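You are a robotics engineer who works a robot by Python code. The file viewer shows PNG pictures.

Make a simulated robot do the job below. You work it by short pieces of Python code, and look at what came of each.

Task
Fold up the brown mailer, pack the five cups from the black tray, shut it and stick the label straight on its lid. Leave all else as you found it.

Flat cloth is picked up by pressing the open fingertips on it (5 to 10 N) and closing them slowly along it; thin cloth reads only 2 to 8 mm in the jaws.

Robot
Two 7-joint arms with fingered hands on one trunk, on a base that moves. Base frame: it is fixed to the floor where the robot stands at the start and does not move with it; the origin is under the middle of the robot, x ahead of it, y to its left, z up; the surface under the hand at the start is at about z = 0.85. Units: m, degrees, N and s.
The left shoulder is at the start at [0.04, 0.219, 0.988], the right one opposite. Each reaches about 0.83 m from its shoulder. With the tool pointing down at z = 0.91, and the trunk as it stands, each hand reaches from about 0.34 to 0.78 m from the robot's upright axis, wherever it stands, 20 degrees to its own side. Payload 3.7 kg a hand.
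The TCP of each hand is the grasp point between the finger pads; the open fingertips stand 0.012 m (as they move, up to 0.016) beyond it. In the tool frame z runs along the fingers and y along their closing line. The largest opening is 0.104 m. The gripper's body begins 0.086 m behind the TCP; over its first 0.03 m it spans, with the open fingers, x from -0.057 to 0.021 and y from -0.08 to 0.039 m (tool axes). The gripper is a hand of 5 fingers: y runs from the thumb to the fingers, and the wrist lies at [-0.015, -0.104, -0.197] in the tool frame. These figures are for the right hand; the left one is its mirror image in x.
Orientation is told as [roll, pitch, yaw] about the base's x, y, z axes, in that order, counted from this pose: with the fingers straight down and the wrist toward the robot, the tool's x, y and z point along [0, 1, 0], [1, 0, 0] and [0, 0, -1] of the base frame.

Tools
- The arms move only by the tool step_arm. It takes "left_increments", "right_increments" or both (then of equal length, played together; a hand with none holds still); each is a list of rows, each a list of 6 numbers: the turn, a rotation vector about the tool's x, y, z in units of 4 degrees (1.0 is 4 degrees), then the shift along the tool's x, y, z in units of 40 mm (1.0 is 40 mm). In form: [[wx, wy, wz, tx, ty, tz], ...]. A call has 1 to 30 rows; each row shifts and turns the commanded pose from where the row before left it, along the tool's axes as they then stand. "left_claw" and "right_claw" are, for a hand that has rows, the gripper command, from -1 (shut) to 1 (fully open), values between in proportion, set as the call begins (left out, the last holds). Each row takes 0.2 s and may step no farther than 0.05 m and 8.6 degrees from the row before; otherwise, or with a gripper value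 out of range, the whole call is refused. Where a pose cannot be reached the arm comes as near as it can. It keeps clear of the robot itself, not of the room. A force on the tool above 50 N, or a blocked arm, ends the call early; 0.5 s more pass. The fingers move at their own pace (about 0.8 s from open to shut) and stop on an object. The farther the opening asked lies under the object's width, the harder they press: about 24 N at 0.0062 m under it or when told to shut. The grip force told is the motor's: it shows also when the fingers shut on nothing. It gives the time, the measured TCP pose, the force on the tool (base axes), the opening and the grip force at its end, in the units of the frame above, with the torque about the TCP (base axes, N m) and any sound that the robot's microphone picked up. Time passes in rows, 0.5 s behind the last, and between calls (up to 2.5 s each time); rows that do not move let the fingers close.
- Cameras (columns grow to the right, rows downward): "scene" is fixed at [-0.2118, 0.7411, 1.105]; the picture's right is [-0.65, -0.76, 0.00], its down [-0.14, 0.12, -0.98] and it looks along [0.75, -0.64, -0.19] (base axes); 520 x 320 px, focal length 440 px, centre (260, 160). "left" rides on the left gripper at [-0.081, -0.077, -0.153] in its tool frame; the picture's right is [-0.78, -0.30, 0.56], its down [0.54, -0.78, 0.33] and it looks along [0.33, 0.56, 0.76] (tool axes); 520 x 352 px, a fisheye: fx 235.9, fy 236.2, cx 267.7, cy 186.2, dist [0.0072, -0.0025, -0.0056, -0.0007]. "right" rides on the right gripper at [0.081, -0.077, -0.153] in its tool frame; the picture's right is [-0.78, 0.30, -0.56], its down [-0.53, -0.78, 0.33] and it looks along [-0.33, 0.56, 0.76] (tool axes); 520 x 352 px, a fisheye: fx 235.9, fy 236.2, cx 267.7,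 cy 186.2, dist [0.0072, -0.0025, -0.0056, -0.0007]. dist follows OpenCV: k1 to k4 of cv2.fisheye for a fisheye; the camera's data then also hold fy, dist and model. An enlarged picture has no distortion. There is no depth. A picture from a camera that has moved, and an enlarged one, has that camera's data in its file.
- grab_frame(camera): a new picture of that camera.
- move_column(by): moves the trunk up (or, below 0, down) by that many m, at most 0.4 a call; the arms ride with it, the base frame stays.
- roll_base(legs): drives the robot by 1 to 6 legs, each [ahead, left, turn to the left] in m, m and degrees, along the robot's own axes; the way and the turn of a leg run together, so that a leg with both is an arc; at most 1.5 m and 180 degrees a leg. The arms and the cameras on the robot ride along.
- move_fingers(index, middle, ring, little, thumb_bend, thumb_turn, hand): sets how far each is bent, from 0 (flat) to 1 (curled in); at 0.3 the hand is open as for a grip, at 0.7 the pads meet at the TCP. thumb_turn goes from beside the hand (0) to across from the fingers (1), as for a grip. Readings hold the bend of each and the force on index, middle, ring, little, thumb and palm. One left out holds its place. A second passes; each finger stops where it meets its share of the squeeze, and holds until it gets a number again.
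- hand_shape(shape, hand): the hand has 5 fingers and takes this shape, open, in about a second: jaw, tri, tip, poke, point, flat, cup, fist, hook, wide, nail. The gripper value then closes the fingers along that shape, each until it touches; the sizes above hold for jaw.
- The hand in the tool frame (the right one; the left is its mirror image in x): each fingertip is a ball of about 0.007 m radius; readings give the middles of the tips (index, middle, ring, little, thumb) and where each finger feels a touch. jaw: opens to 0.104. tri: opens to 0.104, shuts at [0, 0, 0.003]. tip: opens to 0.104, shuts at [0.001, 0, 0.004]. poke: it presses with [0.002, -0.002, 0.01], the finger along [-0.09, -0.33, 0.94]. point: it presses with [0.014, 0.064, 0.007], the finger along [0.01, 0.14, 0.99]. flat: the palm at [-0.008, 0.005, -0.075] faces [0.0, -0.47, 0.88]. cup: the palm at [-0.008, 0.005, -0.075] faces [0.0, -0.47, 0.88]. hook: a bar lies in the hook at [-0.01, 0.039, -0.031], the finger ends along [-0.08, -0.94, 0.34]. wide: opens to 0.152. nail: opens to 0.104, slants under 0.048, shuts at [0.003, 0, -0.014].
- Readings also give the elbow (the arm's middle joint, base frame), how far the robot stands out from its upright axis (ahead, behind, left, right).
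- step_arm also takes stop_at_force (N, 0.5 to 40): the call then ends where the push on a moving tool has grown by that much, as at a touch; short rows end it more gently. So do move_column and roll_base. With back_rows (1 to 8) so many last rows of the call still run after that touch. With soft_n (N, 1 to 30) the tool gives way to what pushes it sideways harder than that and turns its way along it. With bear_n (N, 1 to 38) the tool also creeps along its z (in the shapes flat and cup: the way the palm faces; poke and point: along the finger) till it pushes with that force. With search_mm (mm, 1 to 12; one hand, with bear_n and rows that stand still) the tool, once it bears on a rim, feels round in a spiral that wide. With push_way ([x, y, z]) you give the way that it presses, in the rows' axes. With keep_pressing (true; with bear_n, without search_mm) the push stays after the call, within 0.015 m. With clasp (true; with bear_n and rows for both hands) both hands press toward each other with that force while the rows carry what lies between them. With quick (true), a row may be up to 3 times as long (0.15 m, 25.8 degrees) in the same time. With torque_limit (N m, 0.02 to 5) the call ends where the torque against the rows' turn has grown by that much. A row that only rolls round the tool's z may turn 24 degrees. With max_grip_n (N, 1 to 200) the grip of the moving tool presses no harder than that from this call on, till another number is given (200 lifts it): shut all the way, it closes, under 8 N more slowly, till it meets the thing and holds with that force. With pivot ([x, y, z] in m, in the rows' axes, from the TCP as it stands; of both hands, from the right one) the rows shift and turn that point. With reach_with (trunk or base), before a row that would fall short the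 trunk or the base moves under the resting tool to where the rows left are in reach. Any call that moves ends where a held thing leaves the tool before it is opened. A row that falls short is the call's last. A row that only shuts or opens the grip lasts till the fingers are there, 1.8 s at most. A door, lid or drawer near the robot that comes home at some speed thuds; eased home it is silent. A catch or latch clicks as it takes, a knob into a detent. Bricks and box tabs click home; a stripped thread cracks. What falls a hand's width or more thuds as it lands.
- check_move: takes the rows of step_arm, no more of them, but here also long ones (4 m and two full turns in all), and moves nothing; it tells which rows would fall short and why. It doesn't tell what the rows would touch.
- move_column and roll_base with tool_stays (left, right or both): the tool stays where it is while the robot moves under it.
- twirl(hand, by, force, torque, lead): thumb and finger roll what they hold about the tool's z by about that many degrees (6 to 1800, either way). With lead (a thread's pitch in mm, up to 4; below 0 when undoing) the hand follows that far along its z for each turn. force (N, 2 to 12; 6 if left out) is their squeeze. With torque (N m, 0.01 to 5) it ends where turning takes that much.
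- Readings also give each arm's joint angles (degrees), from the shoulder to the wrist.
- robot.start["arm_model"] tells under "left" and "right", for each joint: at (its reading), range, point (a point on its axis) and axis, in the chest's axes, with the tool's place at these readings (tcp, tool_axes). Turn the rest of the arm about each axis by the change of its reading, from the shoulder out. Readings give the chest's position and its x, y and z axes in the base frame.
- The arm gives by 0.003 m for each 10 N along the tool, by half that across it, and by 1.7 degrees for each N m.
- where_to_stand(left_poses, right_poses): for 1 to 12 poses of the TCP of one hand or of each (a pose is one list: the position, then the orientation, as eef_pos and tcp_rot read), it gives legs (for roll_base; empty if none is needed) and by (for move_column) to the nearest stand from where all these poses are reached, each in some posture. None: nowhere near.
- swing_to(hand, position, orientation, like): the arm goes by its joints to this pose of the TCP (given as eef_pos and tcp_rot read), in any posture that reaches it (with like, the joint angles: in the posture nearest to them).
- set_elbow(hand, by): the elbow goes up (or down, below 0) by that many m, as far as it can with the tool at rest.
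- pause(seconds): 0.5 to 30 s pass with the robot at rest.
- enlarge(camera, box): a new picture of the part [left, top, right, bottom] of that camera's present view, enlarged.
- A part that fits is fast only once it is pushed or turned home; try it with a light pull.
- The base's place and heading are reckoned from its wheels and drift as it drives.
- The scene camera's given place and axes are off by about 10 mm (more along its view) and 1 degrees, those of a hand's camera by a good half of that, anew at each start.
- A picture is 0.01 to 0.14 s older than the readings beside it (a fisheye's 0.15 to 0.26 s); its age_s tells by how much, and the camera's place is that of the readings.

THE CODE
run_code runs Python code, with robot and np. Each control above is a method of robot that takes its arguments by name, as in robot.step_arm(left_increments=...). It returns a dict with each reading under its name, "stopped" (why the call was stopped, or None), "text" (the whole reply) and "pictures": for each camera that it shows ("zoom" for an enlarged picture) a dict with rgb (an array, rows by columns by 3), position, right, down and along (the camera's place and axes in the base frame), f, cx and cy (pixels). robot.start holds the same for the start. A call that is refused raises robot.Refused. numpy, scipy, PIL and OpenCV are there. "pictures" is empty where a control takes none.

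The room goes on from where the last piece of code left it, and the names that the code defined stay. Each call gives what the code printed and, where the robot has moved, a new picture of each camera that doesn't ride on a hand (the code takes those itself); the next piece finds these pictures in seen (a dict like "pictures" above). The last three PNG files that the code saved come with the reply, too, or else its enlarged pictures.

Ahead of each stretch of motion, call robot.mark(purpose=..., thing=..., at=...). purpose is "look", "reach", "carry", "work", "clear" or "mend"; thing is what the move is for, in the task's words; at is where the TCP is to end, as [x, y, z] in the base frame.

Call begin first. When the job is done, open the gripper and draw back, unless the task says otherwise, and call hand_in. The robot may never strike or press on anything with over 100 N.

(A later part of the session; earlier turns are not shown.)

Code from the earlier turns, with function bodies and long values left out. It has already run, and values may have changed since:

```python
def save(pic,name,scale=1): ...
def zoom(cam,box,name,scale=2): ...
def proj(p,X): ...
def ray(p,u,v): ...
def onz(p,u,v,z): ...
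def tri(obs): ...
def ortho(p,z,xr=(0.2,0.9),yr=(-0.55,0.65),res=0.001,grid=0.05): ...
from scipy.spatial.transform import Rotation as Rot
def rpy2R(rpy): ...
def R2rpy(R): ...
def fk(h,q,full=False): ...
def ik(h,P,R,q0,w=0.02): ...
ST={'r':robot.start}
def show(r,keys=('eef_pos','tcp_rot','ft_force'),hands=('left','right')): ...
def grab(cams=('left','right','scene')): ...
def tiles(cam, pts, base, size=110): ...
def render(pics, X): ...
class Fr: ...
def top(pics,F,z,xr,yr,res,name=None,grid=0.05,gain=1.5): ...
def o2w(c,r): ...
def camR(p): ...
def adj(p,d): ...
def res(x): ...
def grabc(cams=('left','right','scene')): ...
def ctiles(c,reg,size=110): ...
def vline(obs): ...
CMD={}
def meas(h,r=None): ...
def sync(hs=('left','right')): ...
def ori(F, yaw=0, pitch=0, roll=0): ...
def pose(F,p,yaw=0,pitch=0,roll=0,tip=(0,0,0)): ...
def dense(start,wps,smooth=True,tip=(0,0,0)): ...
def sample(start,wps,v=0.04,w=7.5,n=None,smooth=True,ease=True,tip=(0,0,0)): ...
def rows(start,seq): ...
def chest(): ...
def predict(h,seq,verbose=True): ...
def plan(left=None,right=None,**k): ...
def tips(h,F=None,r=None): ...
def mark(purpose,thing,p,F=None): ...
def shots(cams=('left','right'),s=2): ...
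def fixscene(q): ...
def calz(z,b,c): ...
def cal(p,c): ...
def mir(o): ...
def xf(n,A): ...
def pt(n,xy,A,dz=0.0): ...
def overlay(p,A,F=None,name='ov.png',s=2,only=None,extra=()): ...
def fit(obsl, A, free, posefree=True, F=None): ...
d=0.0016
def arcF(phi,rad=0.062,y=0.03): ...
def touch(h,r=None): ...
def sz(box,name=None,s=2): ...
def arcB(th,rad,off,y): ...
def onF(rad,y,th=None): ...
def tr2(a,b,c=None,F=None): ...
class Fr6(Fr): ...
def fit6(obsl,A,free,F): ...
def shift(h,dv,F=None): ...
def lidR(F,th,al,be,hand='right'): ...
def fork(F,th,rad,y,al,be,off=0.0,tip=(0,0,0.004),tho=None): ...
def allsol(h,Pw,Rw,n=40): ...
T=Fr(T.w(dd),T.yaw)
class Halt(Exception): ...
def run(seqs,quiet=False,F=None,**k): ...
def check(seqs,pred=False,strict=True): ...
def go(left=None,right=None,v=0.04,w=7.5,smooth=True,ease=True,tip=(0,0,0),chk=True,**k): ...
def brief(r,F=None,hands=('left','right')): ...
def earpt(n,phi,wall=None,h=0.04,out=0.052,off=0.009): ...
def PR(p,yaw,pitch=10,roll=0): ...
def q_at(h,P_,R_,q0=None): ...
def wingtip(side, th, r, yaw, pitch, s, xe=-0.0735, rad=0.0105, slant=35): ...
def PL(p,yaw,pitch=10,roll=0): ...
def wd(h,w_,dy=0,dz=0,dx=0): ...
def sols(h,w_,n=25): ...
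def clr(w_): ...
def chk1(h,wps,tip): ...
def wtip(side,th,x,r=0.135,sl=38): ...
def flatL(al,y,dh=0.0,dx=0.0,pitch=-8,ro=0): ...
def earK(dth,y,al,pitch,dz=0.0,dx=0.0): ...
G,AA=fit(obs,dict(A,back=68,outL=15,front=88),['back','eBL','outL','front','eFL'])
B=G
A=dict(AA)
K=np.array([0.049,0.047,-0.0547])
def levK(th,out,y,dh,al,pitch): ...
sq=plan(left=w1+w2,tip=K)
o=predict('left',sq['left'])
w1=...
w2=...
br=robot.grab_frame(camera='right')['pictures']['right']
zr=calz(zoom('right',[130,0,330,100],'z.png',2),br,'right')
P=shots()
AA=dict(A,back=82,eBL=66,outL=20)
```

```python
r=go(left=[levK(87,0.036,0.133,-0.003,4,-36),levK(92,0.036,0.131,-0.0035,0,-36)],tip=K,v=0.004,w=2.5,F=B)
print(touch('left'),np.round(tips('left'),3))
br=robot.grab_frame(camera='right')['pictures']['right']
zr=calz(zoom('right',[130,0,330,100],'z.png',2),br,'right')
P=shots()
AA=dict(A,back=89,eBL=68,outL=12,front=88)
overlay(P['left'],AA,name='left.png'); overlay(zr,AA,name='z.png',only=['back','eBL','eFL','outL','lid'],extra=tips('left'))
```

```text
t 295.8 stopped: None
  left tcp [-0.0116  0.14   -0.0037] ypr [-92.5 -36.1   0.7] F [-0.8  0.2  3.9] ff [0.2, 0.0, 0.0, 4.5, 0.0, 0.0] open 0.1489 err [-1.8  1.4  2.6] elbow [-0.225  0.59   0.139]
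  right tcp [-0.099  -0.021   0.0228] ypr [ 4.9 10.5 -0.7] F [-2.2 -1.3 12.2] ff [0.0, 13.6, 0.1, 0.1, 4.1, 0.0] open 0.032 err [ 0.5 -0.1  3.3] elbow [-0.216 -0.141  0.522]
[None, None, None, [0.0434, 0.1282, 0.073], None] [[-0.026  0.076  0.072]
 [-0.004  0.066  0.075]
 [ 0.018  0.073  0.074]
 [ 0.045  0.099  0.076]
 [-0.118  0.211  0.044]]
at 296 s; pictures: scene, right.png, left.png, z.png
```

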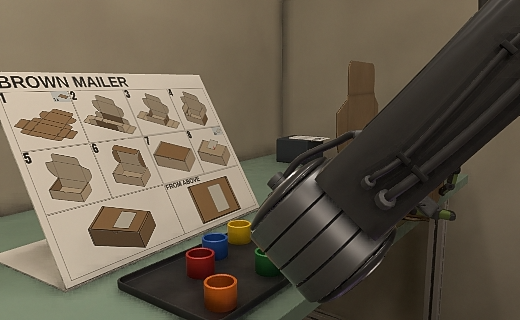

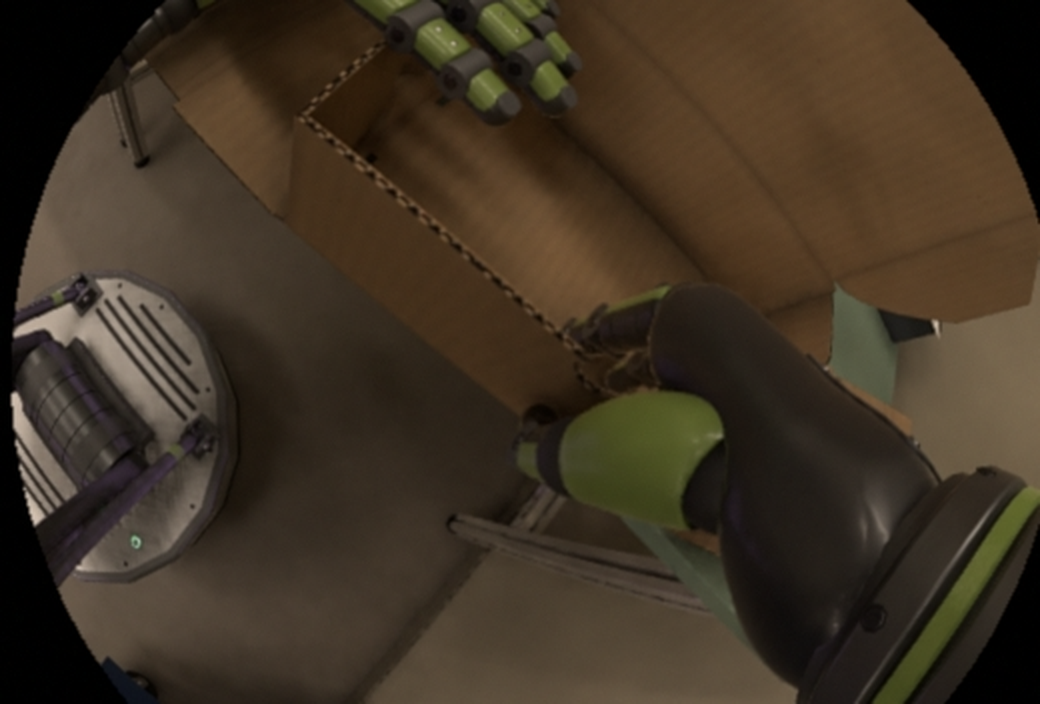

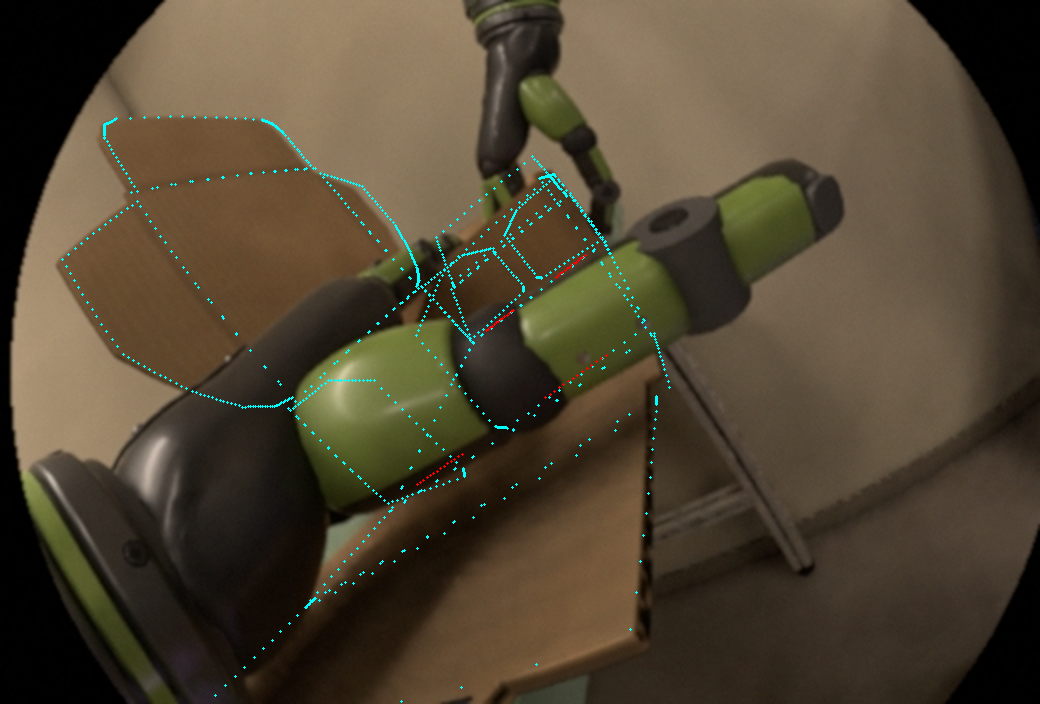

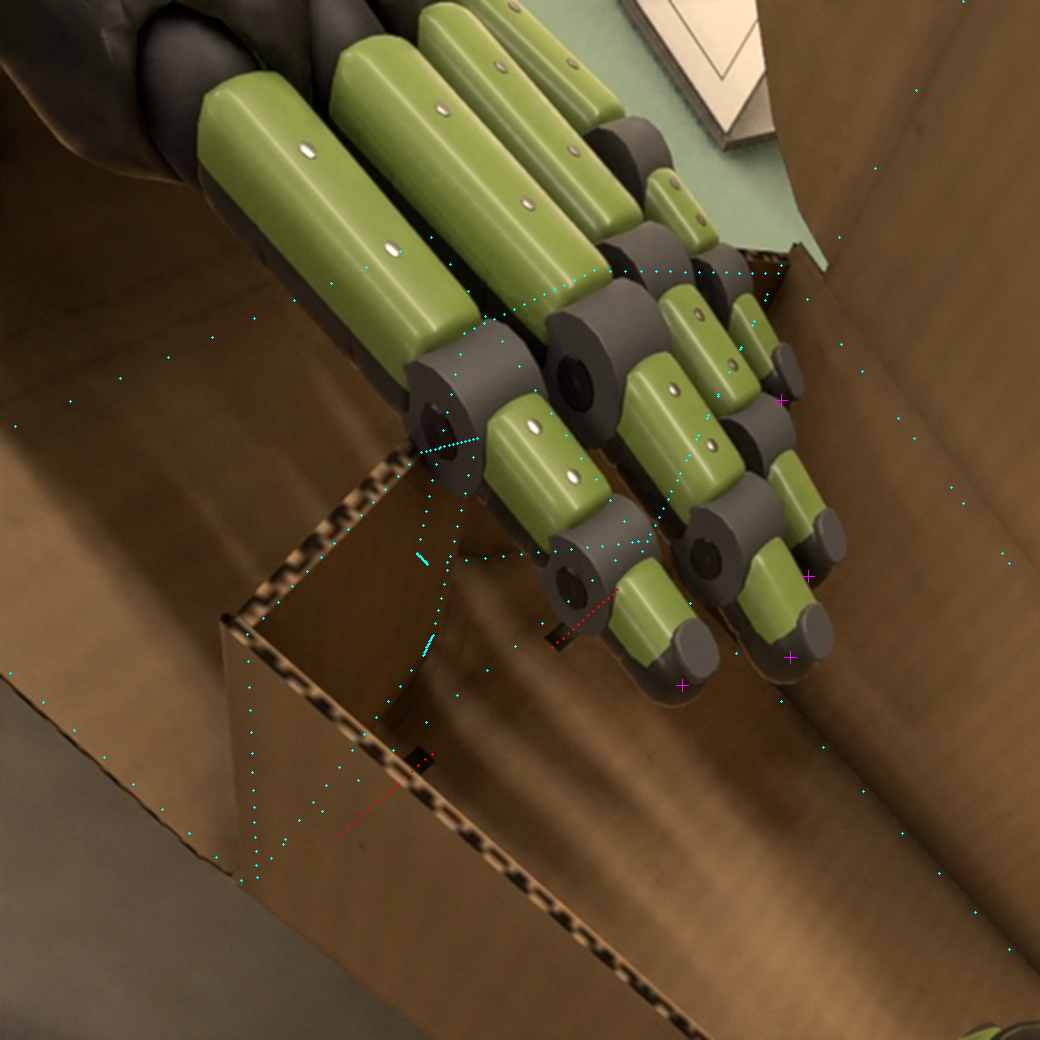

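```python
r=go(left=[levK(92,0.036,0.131,-0.0065,-3.5,-36)],tip=K,v=0.002,w=1.5,F=B)
print(touch('left'),np.round(tips('left'),3))
br=robot.grab_frame(camera='right')['pictures']['right']
zr=calz(zoom('right',[130,0,330,100],'z.png',2),br,'right')
P=shots()
AA=dict(A,back=88,eBL=68,outL=12,front=87)
overlay(P['left'],AA,name='left.png'); overlay(P['right'],AA,name='right.png')
```

```text
t 297.3 stopped: None
  left tcp [-0.0065  0.1395 -0.0072] ypr [-95.  -36.6   5.5] F [0.7 1.  7.6] ff [0.0, 0.0, 0.0, 7.6, 0.1, 0.1] open 0.1488 err [-1.2  1.   4.9] elbow [-0.225  0.592  0.136]
  right tcp [-0.0992 -0.0209  0.0229] ypr [ 4.8 10.5 -0.7] F [-2.2 -0.5 12.1] ff [0.1, 14.3, 0.0, 0.0, 4.0, 0.0] open 0.0316 err [ 0.3 -0.   3.4] elbow [-0.217 -0.14   0.521]
[None, None, None, [0.0404, 0.1293, 0.0708], None] [[-0.026  0.077  0.071]
 [-0.004  0.067  0.073]
 [ 0.018  0.074  0.073]
 [ 0.041  0.1    0.073]
 [-0.116  0.21   0.032]]
at 298 s; pictures: scene, z.png, left.png, right.png
```

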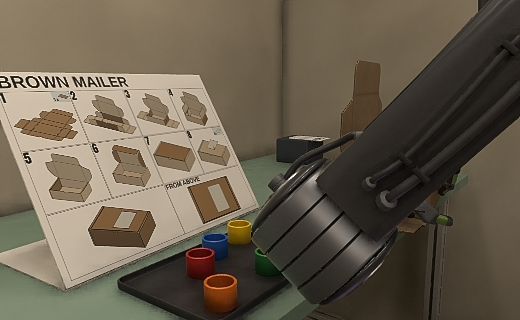

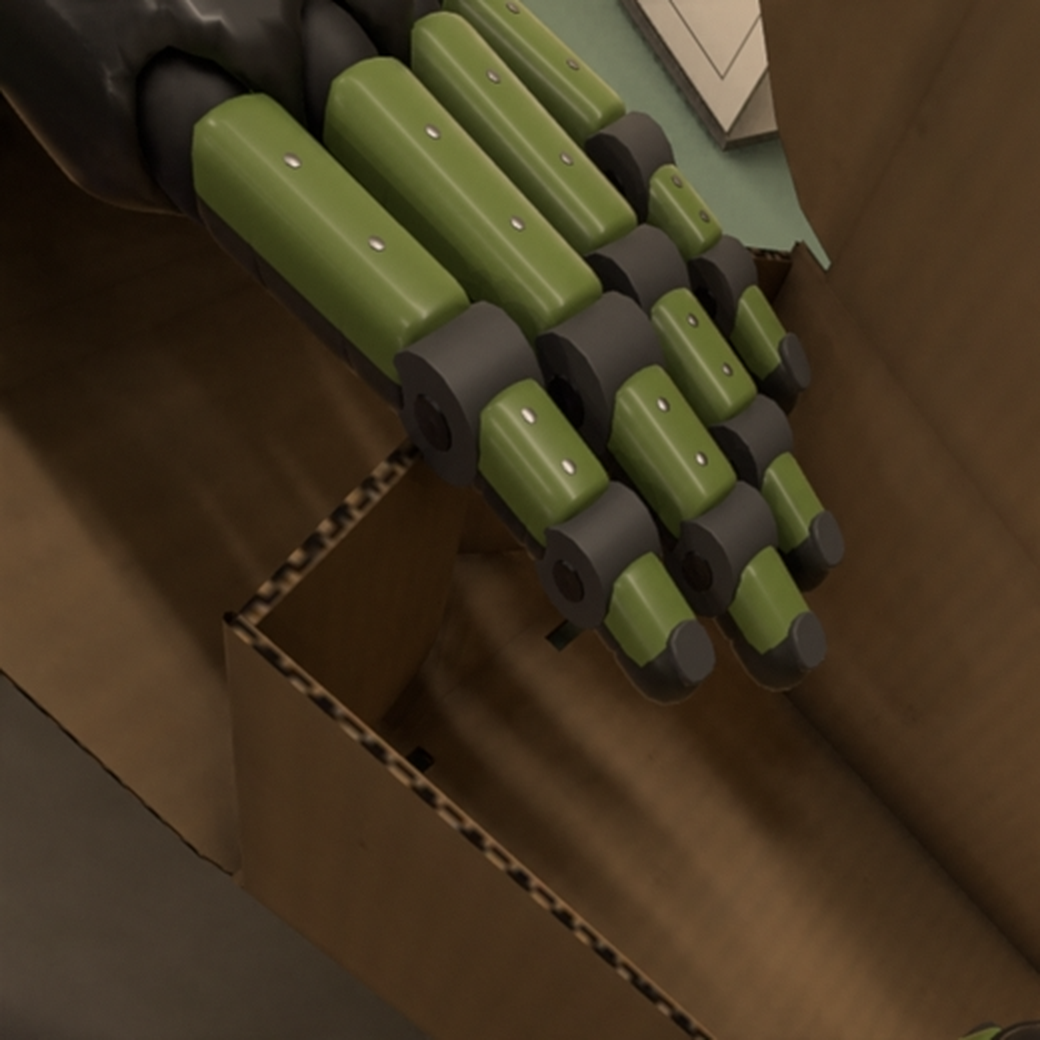

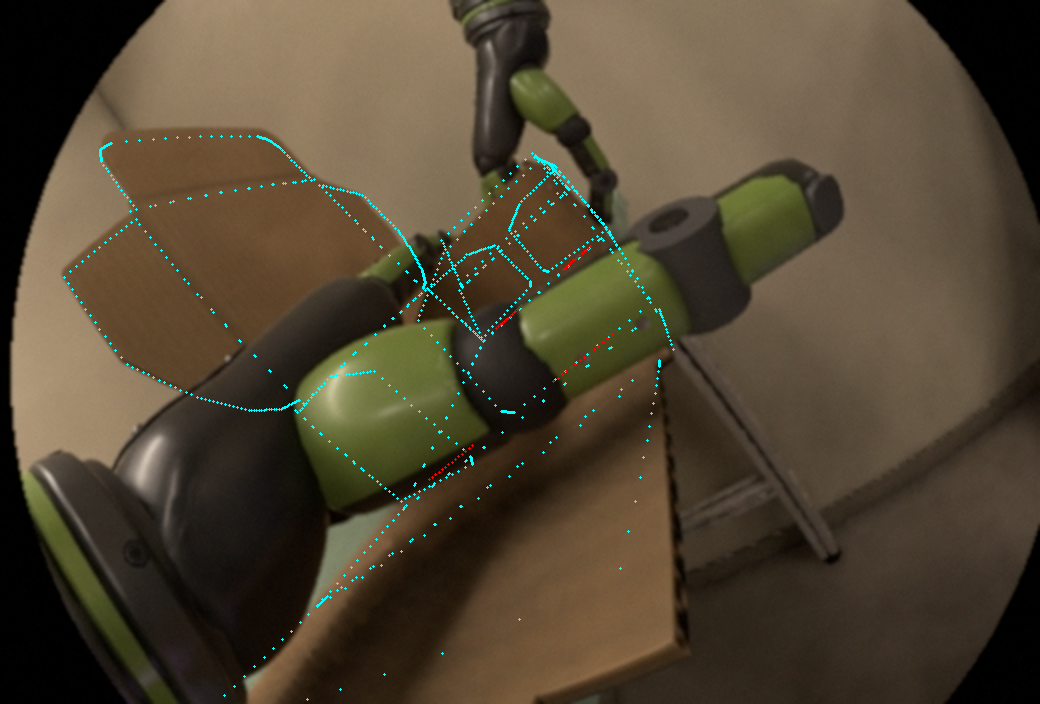

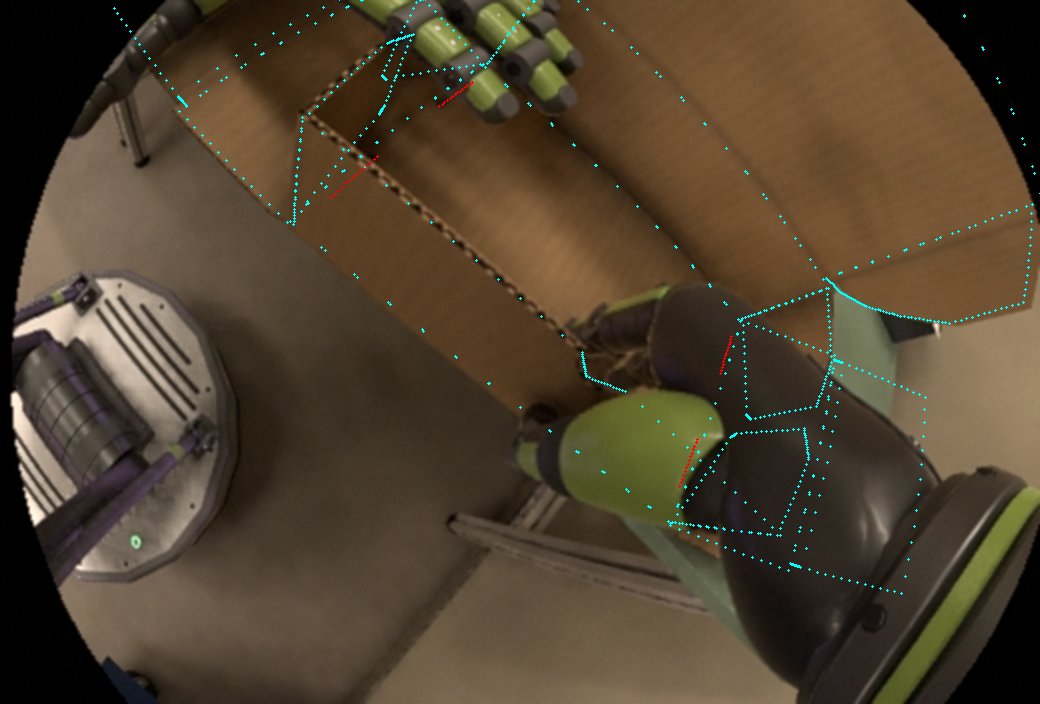

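```python
r=robot.move_fingers(hand='left',index=0.1); ST['r']=r; brief(r,B); print(touch('left'),r['left_bend'],np.round(tips('left'),3))
br=robot.grab_frame(camera='right')['pictures']['right']
zr=calz(zoom('right',[130,0,330,100],'z.png',2),br,'right')
```

```text
t 298.9 stopped: None
  left tcp [-0.0064  0.1387 -0.0053] ypr [-94.5 -36.8   4.5] F [ 0.  -0.4 10.4] ff [7.4, 0.0, 0.0, 2.5, 0.1, 0.0] open 0.1495 err [-1.1  0.2  6.8] elbow [-0.224  0.592  0.138]
  right tcp [-0.0989 -0.0209  0.0229] ypr [ 4.8 10.6 -0.6] F [-2.  -0.7 11.8] ff [0.0, 14.0, 0.0, 0.0, 3.3, 0.0] open 0.0311 err [ 0.6 -0.   3.4] elbow [-0.217 -0.14   0.521]
[[-0.0239, 0.122, 0.0658], None, None, [0.0393, 0.1277, 0.0694], None] [0.03, 0.0, 0.0, 0.02, 0.33, 0.01] [[-0.022  0.077  0.065]
 [-0.003  0.066  0.075]
 [ 0.02   0.074  0.075]
 [ 0.038  0.098  0.071]
 [-0.115  0.21   0.035]]
at 299 s; pictures: scene, z.png
```

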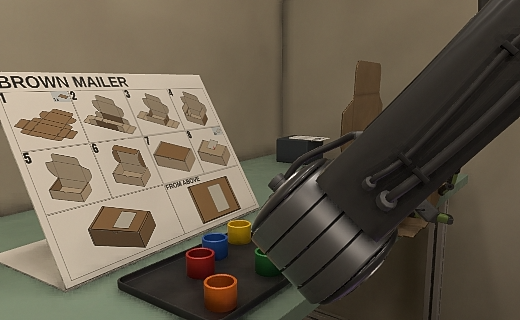

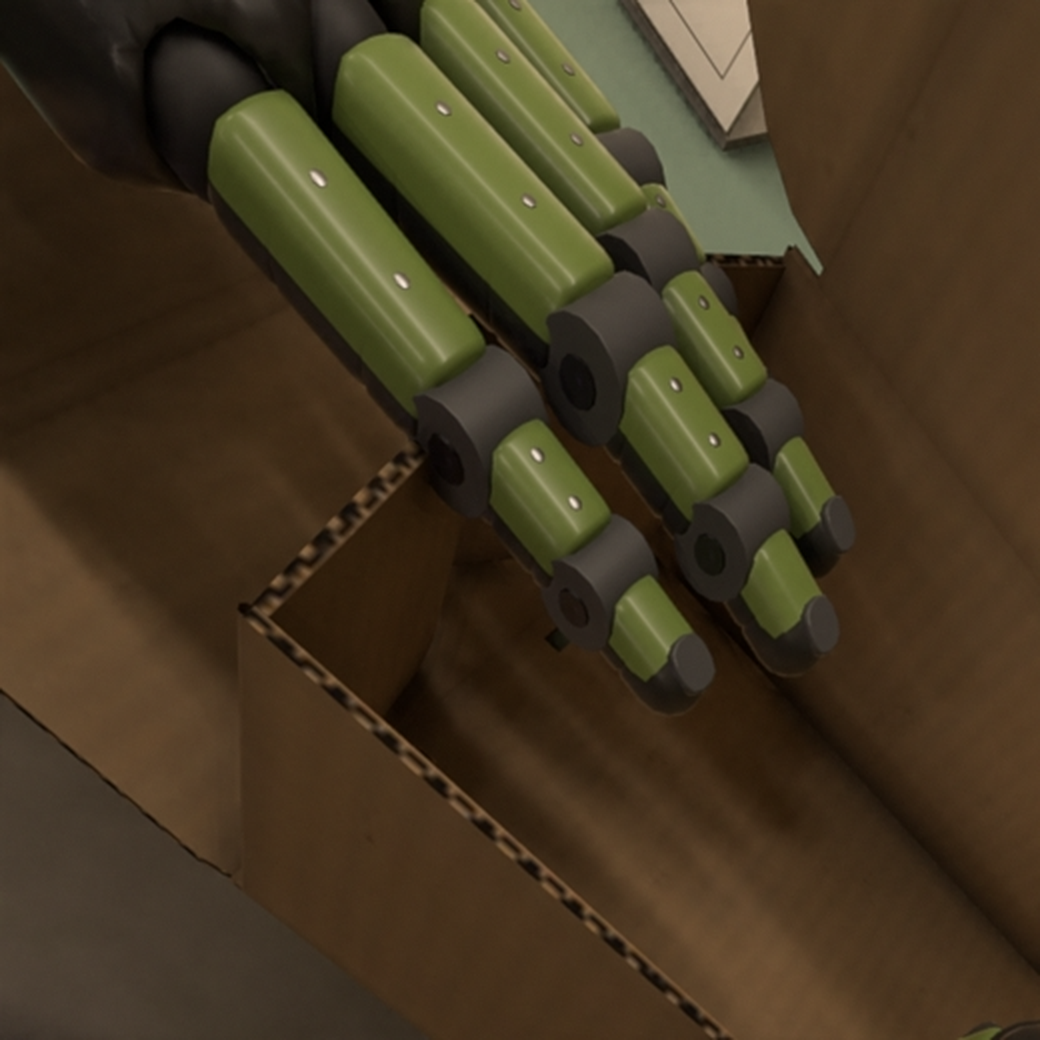

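```python
c,Rc=chest()
wr=[pose(B,(-0.097,-0.025,0.06),6,11),pose(B,(-0.095,-0.05,0.12),12,8),pose(B,(-0.105,-0.17,0.145),28,2),pose(B,(-0.125,-0.27,0.125),38,-5)]
sq=plan(right=wr,v=0.03); o=predict('right',sq['right']); check(sq)
mark('clear','brown mailer: front wall',(-0.125,-0.27,0.125))
go(left=[shift('left',(0,0,-0.002))],v=0.002,F=B,quiet=True)
r=robot.move_fingers(hand='right',thumb_bend=0.3,thumb_turn=1); ST['r']=r; brief(r,B)
print(touch('left'),r['left_bend'],r['right_bend'])
```

```text
right n 13 max err 0.0000 0.0 q end [  48.  106.  -79.   72.  157.  -67. -101.] elbow [-0.4241 -0.2391  0.4252] wrist [-0.2098 -0.405   0.3124] min y elbow/wrist -0.239 -0.405
every row is in reach
t 301.5 stopped: None
  left tcp [-0.0063  0.1392 -0.0058] ypr [-94.6 -36.7   4.6] F [ 0.6  0.3 12.4] ff [8.3, 0.0, 0.0, 4.5, 0.1, 0.0] open 0.1499 err [-1.1  0.6  8.3] elbow [-0.227  0.589  0.139]
  right tcp [-0.1    -0.0194  0.023 ] ypr [ 4.7 10.9 -0.7] F [-2.4 -0.3 11.2] ff [0.2, 11.7, 0.0, 0.0, 0.0, 0.0] open 0.1075 err [-0.5  1.5  3.5] elbow [-0.216 -0.139  0.523]
[[-0.0248, 0.1228, 0.0654], None, None, [0.0399, 0.1286, 0.0706], None] [0.03, 0.0, 0.0, 0.0, 0.33, 0.01] [0.3, 0.21, 0.3, 0.35, 0.35, 0.96]
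at 302 s; pictures: scene
```

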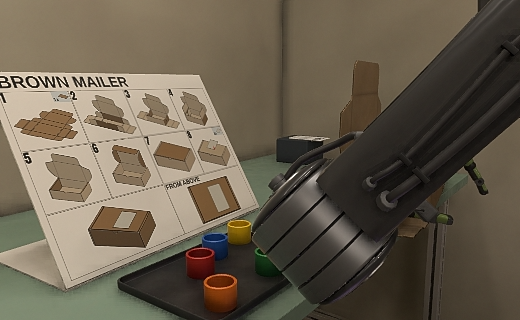

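```python
wr=[pose(B,(-0.098,-0.022,0.06),6,11),pose(B,(-0.098,-0.05,0.12),10,8),pose(B,(-0.125,-0.17,0.135),20,2)]
mark('reach','brown mailer: right side wall',(-0.125,-0.17,0.135))
r=go(right=wr,v=0.03,F=B,right_claw=1.0)
print(touch('left'),r['right_joint angles'])
P=shots()
A.update(back=90,front=90,eBL=68,eFL=84,outL=12,eFR=80,eBR=78,outR=28)
overlay(P['right'],A,name='right.png'); overlay(P['left'],A,name='left.png')
```

```text
t 303.9 stopped: None
  left tcp [-0.0047  0.1389 -0.0061] ypr [-94.6 -36.8   4.5] F [ 2.5 -1.4 11.8] ff [9.7, 0.0, 0.1, 1.7, 0.1, 0.0] open 0.15 err [0.6 0.4 8. ] elbow [-0.228  0.592  0.142]
  right tcp [-0.1258 -0.1709  0.1357] ypr [20.   2.8  0.3] F [ 0.1 -0.  -0.1] ff [0.0, 0.0, 0.0, 0.0, 0.0, 0.0] open 0.1035 err [-0.8 -0.9  0.7] elbow [-0.484 -0.209  0.483]
[[-0.0224, 0.1223, 0.0641], None, None, [0.042, 0.1281, 0.0712], None] [46.6, 122.3, -76.7, 111.2, 138.6, -37.3, -62.5]
at 304 s; pictures: scene, right.png, left.png
```

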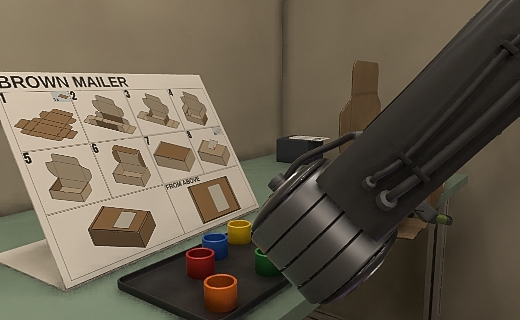

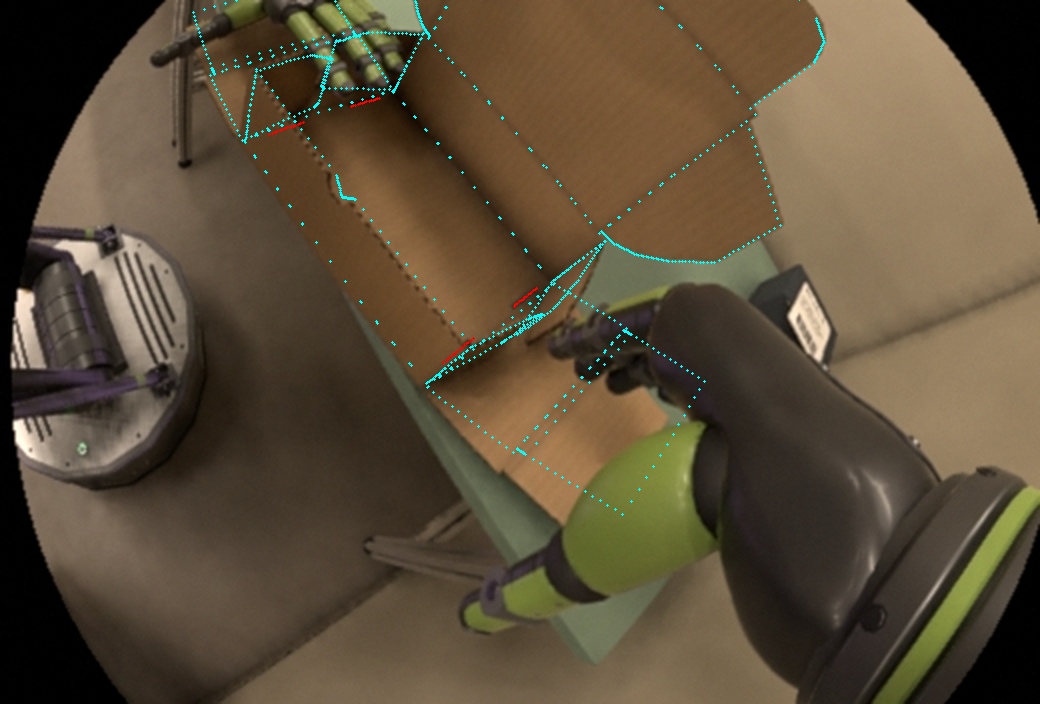

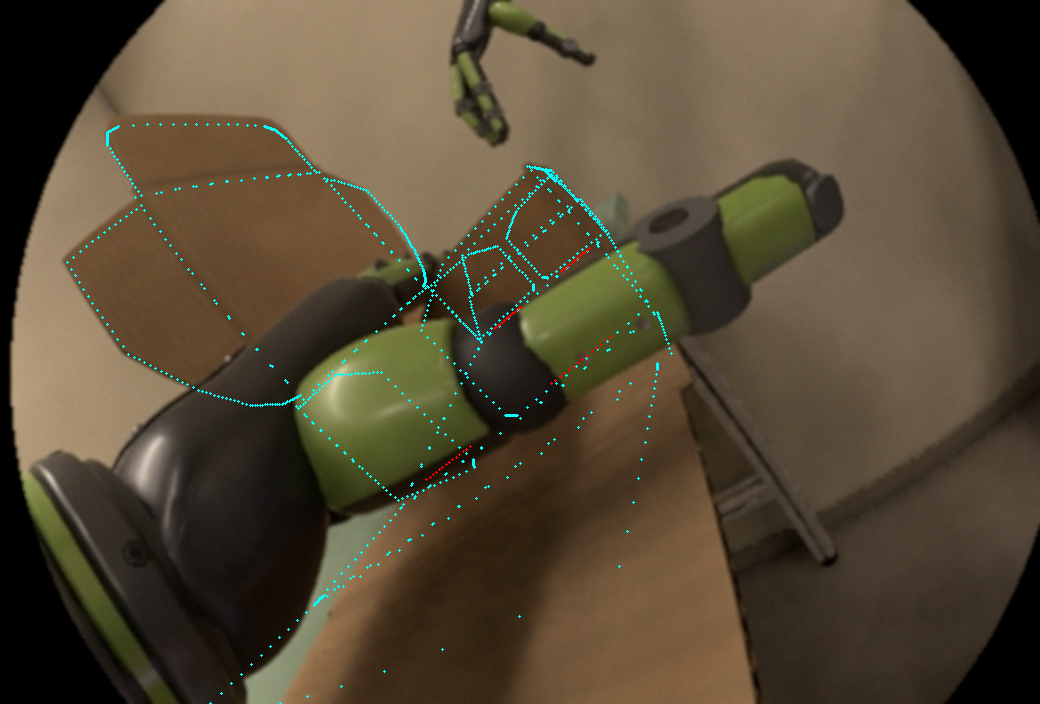

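```python
br=robot.grab_frame(camera='right')['pictures']['right']
zr=calz(zoom('right',[195,105,345,265],'z.png',2),br,'right')
overlay(zr,dict(A,outR=12,eBR=62,eFR=78),name='z2.png',only=['back','front','eBR','eFR','outR','inR'])
```

```text
at 305 s; pictures: z.png, z2.png
```

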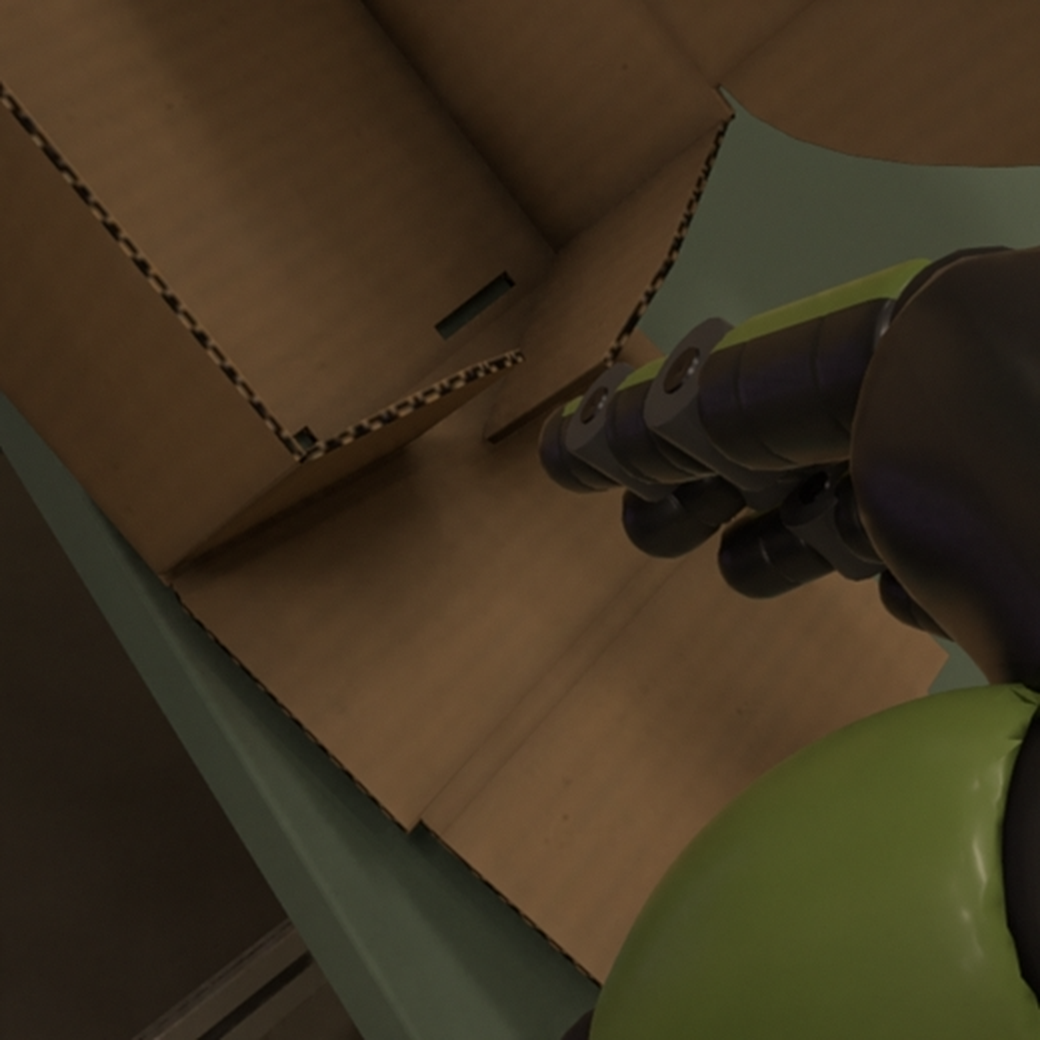

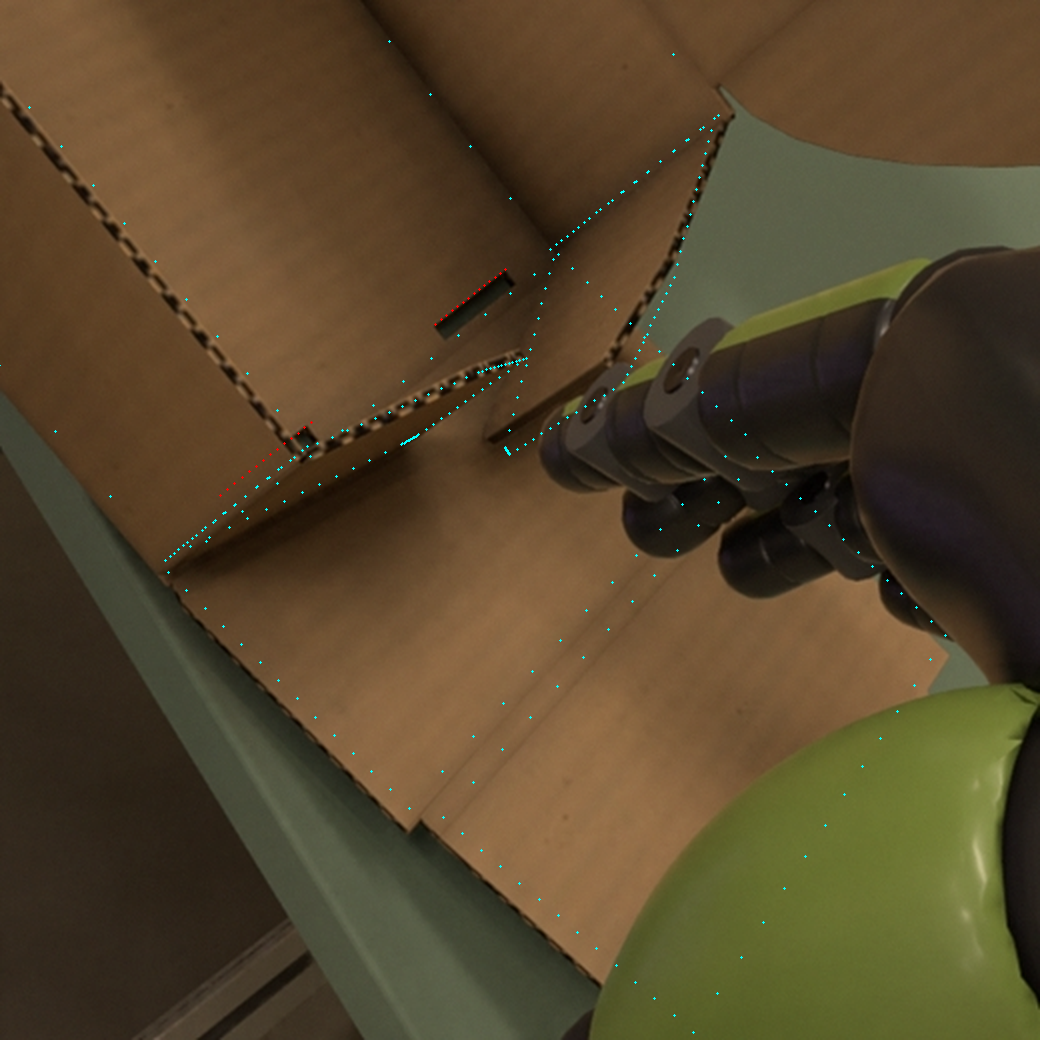

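```python
obs=[(zr,(410,833),'outR',(-0.0785,-0.1955),0),(zr,(947,656),'inR',(0.0712,-0.274),d),(zr,(305,458),'front',(-0.151,-0.1187),0),(zr,(522,357),'eFR',(-0.133,-0.1915),0),(zr,(612,362),'eBR',(0.133,-0.1915),0),(zr,(731,115),'back',(0.1505,-0.1187),0),(zr,(436,326),'base',(0.025,-0.1125),d),(zr,(505,272),'base',(0.057,-0.1125),d),(zr,(168,578),'base',(-0.0785,-0.1212),0),(P['right'],(257,68),'front',(-0.151,0.1187),0),(P['right'],(428,35),'back',(0.1505,0.115),d),(P['right'],(245,143),'base',(-0.0785,0.1212),0)]
G,AA=fit(obs,dict(A,outR=11,eBR=64),['back','front','eBR','eFR','outR'])
B=G; A=dict(AA); c,Rc=chest()
w1=[pose(B,(-0.07,-0.185,0.135),50,0),pose(B,(-0.02,-0.19,0.10),80,-4),pose(B,(-0.012,-0.186,0.05),86,-6)]
w2=[pose(B,(-0.012,-0.15,0.048),86,-6),pose(B,(-0.012,-0.112,0.048),86,-6)]
sq=plan(right=w1+w2,v=0.03); o=predict('right',sq['right']); check(sq)
mark('reach','brown mailer: right ears',(-0.012,-0.186,0.05))
r=go(right=w1,v=0.03,F=B,right_claw=-0.6,quiet=True)
print(np.round(tips('right'),3))
mark('work','brown mailer: right ears',(-0.012,-0.112,0.048))
r=go(right=w2,v=0.01,F=B)
print(touch('left'),touch('right'),np.round(tips('right'),3))
P=shots()
AA=dict(A,eFR=112,eBR=112,outR=33)
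overlay(P['right'],AA,name='right.png'); overlay(P['left'],AA,name='left.png')
```

```text
origin in T [-0.0661 -0.0188  0.    ] yaw in T 10.02 {'back': 87.2, 'front': 89.7, 'eBR': 69.1, 'eFR': 80.5, 'outR': 10.5} res [2.4 1.6 0.6 0.2 0.2 1.5 0.8 0.5 1.  1.7 2.5 1.5]
right n 14 max err 0.0000 0.0 q end [  50.   79.  -68.   75.  130.  -81. -108.] elbow [-0.3076 -0.2296  0.3274] wrist [-0.0306 -0.2534  0.2333] min y elbow/wrist -0.245 -0.328
every row is in reach
[[-0.019 -0.168  0.046]
 [-0.003 -0.171  0.046]
 [ 0.014 -0.171  0.05 ]
 [ 0.03  -0.171  0.061]
 [-0.016 -0.205  0.043]]
t 310.6 stopped: None
  left tcp [-0.0067  0.1417 -0.0049] ypr [-94.9 -36.9   5.2] F [-0.1  1.3 14.4] ff [7.2, 0.1, 0.1, 7.4, 0.1, 0.0] open 0.1498 err [-0.9  0.7  9.2] elbow [-0.226  0.593  0.139]
  right tcp [-0.015  -0.1124  0.046 ] ypr [85.9 -6.1  0.6] F [ 0.1 -0.1  2. ] ff [0.6, 0.1, 0.2, 0.8, 0.1, 0.1] open 0.0213 err [-3.  -0.4 -2. ] elbow [-0.309 -0.229  0.325]
[[-0.0257, 0.1264, 0.0648], None, None, [0.0417, 0.1317, 0.0721], None] [[-0.0263, -0.0808, 0.059], None, None, [0.0369, -0.0894, 0.0701], None] [[-0.02  -0.095  0.045]
 [-0.003 -0.095  0.045]
 [ 0.013 -0.096  0.047]
 [ 0.029 -0.097  0.06 ]
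 [-0.017 -0.13   0.041]]
at 311 s; pictures: scene, right.png, left.png
```

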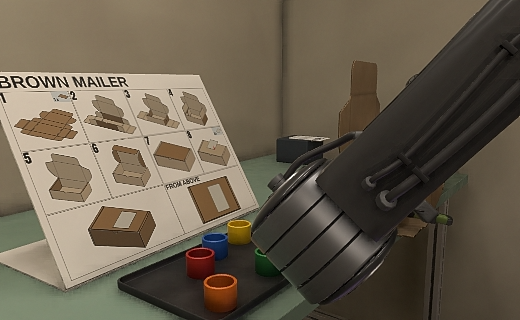

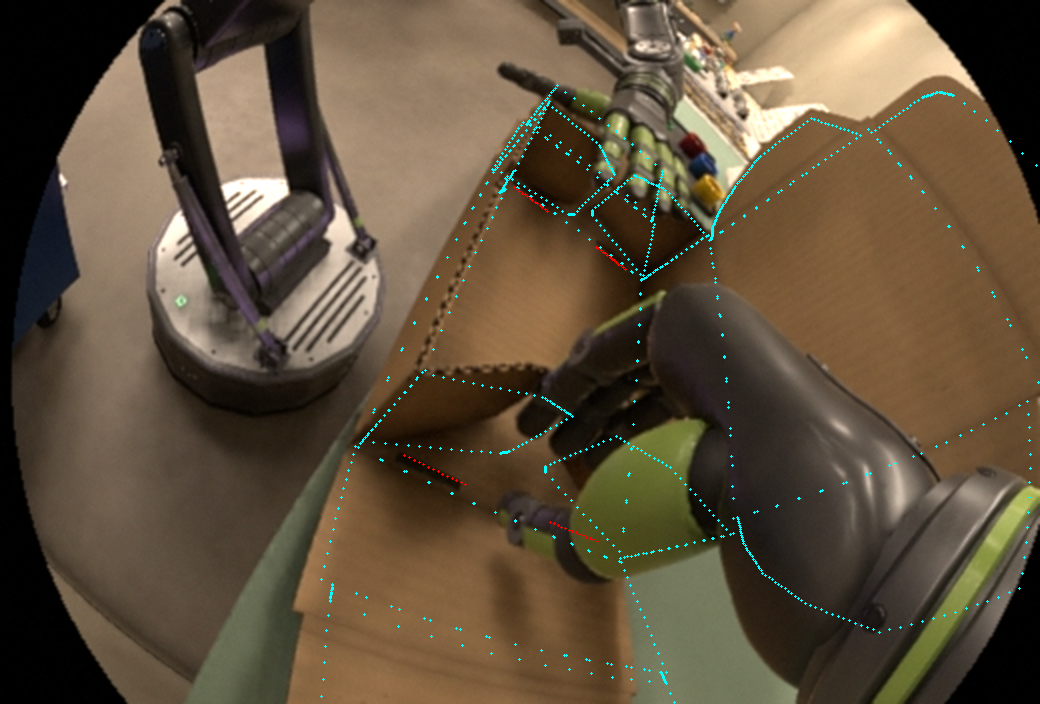

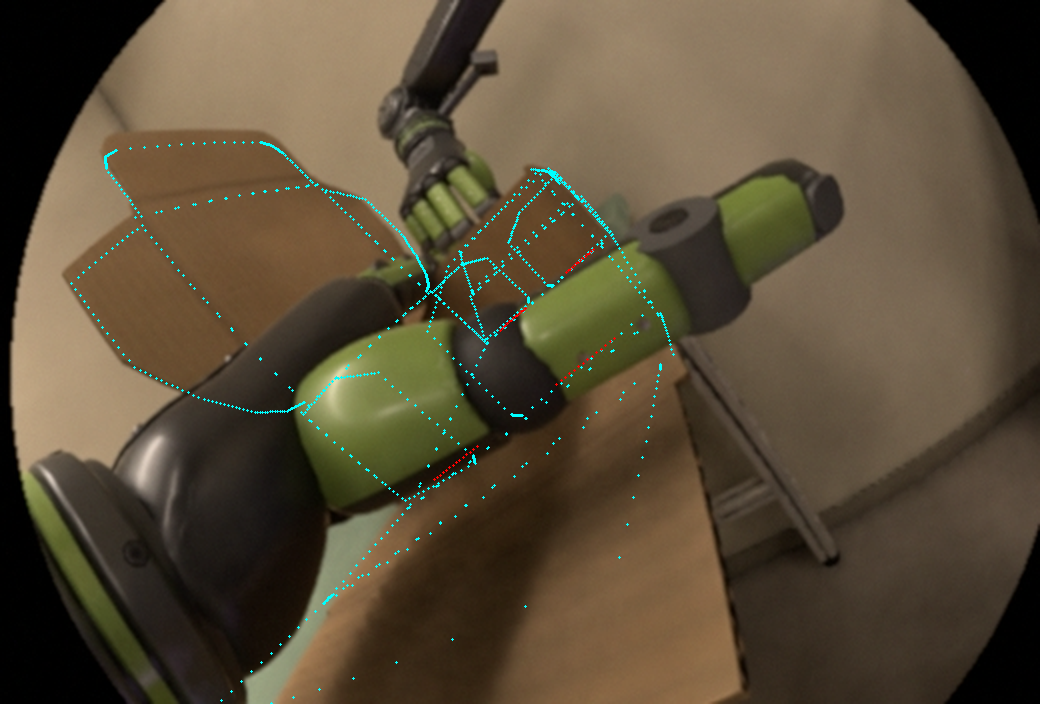

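```python
P=shots(('right',))
obs=[(P['right'],(293,609),'outR',(-0.0785,-0.1955),0),(P['right'],(637,694),'outR',(0.0785,-0.1955),0),(P['right'],(355,443),'base',(-0.0785,-0.1212),0),(P['right'],(418,369),'front',(-0.151,-0.1187),0),(P['right'],(548,368),'eFR',(-0.133,-0.1915),0),(P['right'],(622,560),'base',(0.0785,-0.1212),0),(P['right'],(711,238),'back',(0.1505,0.115),d),(P['right'],(642,278),'base',(0.0772,0.1187),d)]
G,AA=fit(obs,dict(A,outR=15,eFR=125),['eFR','outR'])
overlay(P['right'],AA,F=G,name='right.png')
```

```text
origin in T [-0.0666 -0.0201  0.    ] yaw in T 9.77 {'eFR': 130.5, 'outR': 17.8} res [2.9 2.5 2.2 0.7 2.9 3.  3.1 2.1]
at 311 s; pictures: right.png
```

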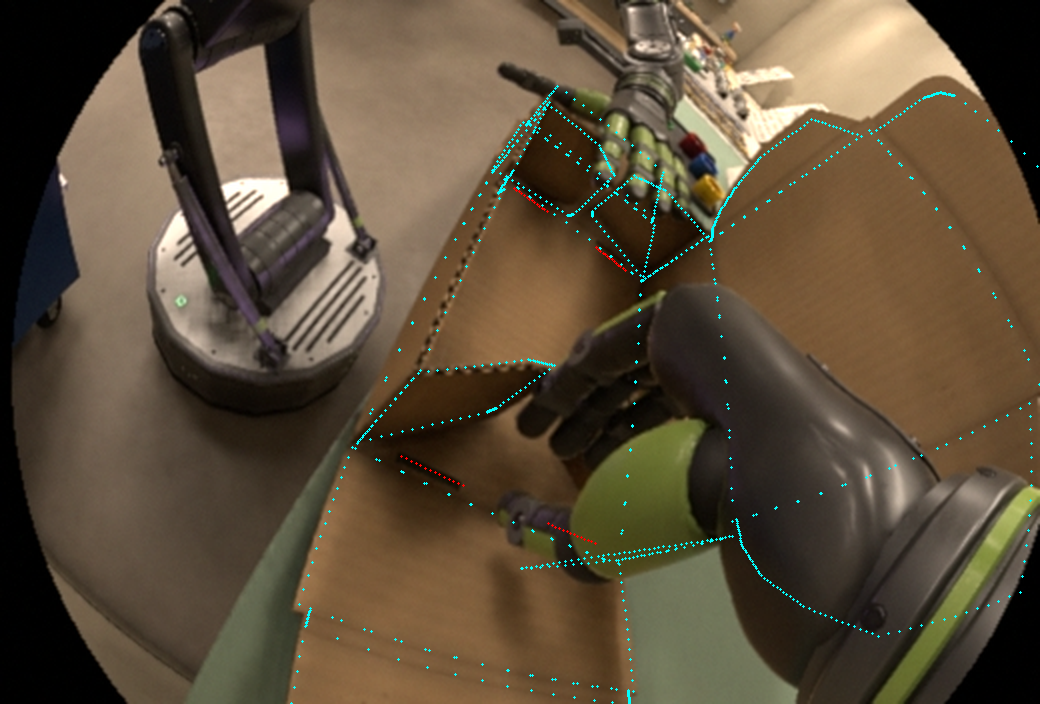

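```python
B=Fr(T.w([-0.0663,-0.0193,0]),T.yaw+9.9); A.update(outR=18,eFR=84,eBR=84); c,Rc=chest()
w1=[pose(B,(-0.012,-0.135,0.05),86,-6),pose(B,(-0.014,-0.162,0.056),84,-6)]
w2=[pose(B,(-0.05,-0.185,0.095),58,-8),pose(B,(-0.125,-0.22,0.085),25,-16),pose(B,(-0.19,-0.25,0.03),4,-28)]
sq=plan(right=w1+w2,v=0.03); o=predict('right',sq['right']); check(sq)
for x in o[-6:]: print(np.round(x[0]),np.round(x[3],3),np.round(x[4],3))
mark('reach','brown mailer: right side wall',(-0.19,-0.25,0.03))
go(right=w1,v=0.012,F=B,quiet=True)
r=go(right=w2,v=0.035,F=B,right_claw=1.0,quiet=True)
r=robot.hand_shape(shape='wide',hand='right'); ST['r']=r; brief(r,B)
print(r['right_fingertips'],r['right_bend'],np.round(tips('right'),3),touch('left'))
P=shots()
overlay(P['right'],A,name='right.png'); overlay(P['left'],A,name='left.png')
```

```text
right n 15 max err 0.0000 0.0 q end [ 106.  133. -132.   83.  164.  -47. -109.] elbow [-0.5698 -0.1836  0.3047] wrist [-0.3863 -0.3571  0.1552] min y elbow/wrist -0.244 -0.360
every row is in reach
[  69.  111. -103.   86.  164.  -52. -104.] [-0.464 -0.236  0.403] [-0.243 -0.358  0.253]
[  77.  115. -110.   88.  164.  -50. -103.] [-0.491 -0.23   0.394] [-0.274 -0.359  0.244]
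[  87.  120. -118.   88.  164.  -48. -104.] [-0.52  -0.22   0.373] [-0.309 -0.36   0.225]
[  96.  125. -125.   87.  164.  -47. -106.] [-0.545 -0.207  0.346] [-0.343 -0.36   0.198]
[ 103.  130. -130.   85.  164.  -47. -108.] [-0.563 -0.191  0.318] [-0.373 -0.358  0.169]
[ 106.  133. -132.   83.  164.  -47. -109.] [-0.57  -0.184  0.305] [-0.386 -0.357  0.155]
t 317.0 stopped: None
  left tcp [-0.0055  0.1427 -0.0058] ypr [-94.1 -36.9   4.6] F [ 3.   1.1 11.5] ff [9.5, 0.0, 0.0, 1.6, 0.0, 0.0] open 0.15 err [0.3 1.3 8.3] elbow [-0.225  0.592  0.137]
  right tcp [-0.1912 -0.251   0.0311] ypr [  3.8 -27.1   0.1] F [-0.  -0.3 -0.2] ff [0.1, 0.0, 0.1, 0.0, 0.0, 0.1] open 0.1495 err [-1.2 -1.   1.1] elbow [-0.576 -0.176  0.293]
[[0.0054, 0.0809, -0.0128], [-0.0116, 0.0809, -0.0108], [-0.0281, 0.0805, -0.0139], [-0.0448, 0.073, -0.0316], [0.0021, -0.0832, -0.0138]] [0.15, 0.17, 0.16, 0.07, 0.0, 1.0] [[-0.125 -0.241  0.079]
 [-0.123 -0.258  0.078]
 [-0.124 -0.275  0.08 ]
 [-0.138 -0.292  0.092]
 [-0.271 -0.254  0.005]] [[-0.0238, 0.1298, 0.0651], None, None, [0.0401, 0.1351, 0.0728], None]
at 317 s; pictures: scene, right.png, left.png
```

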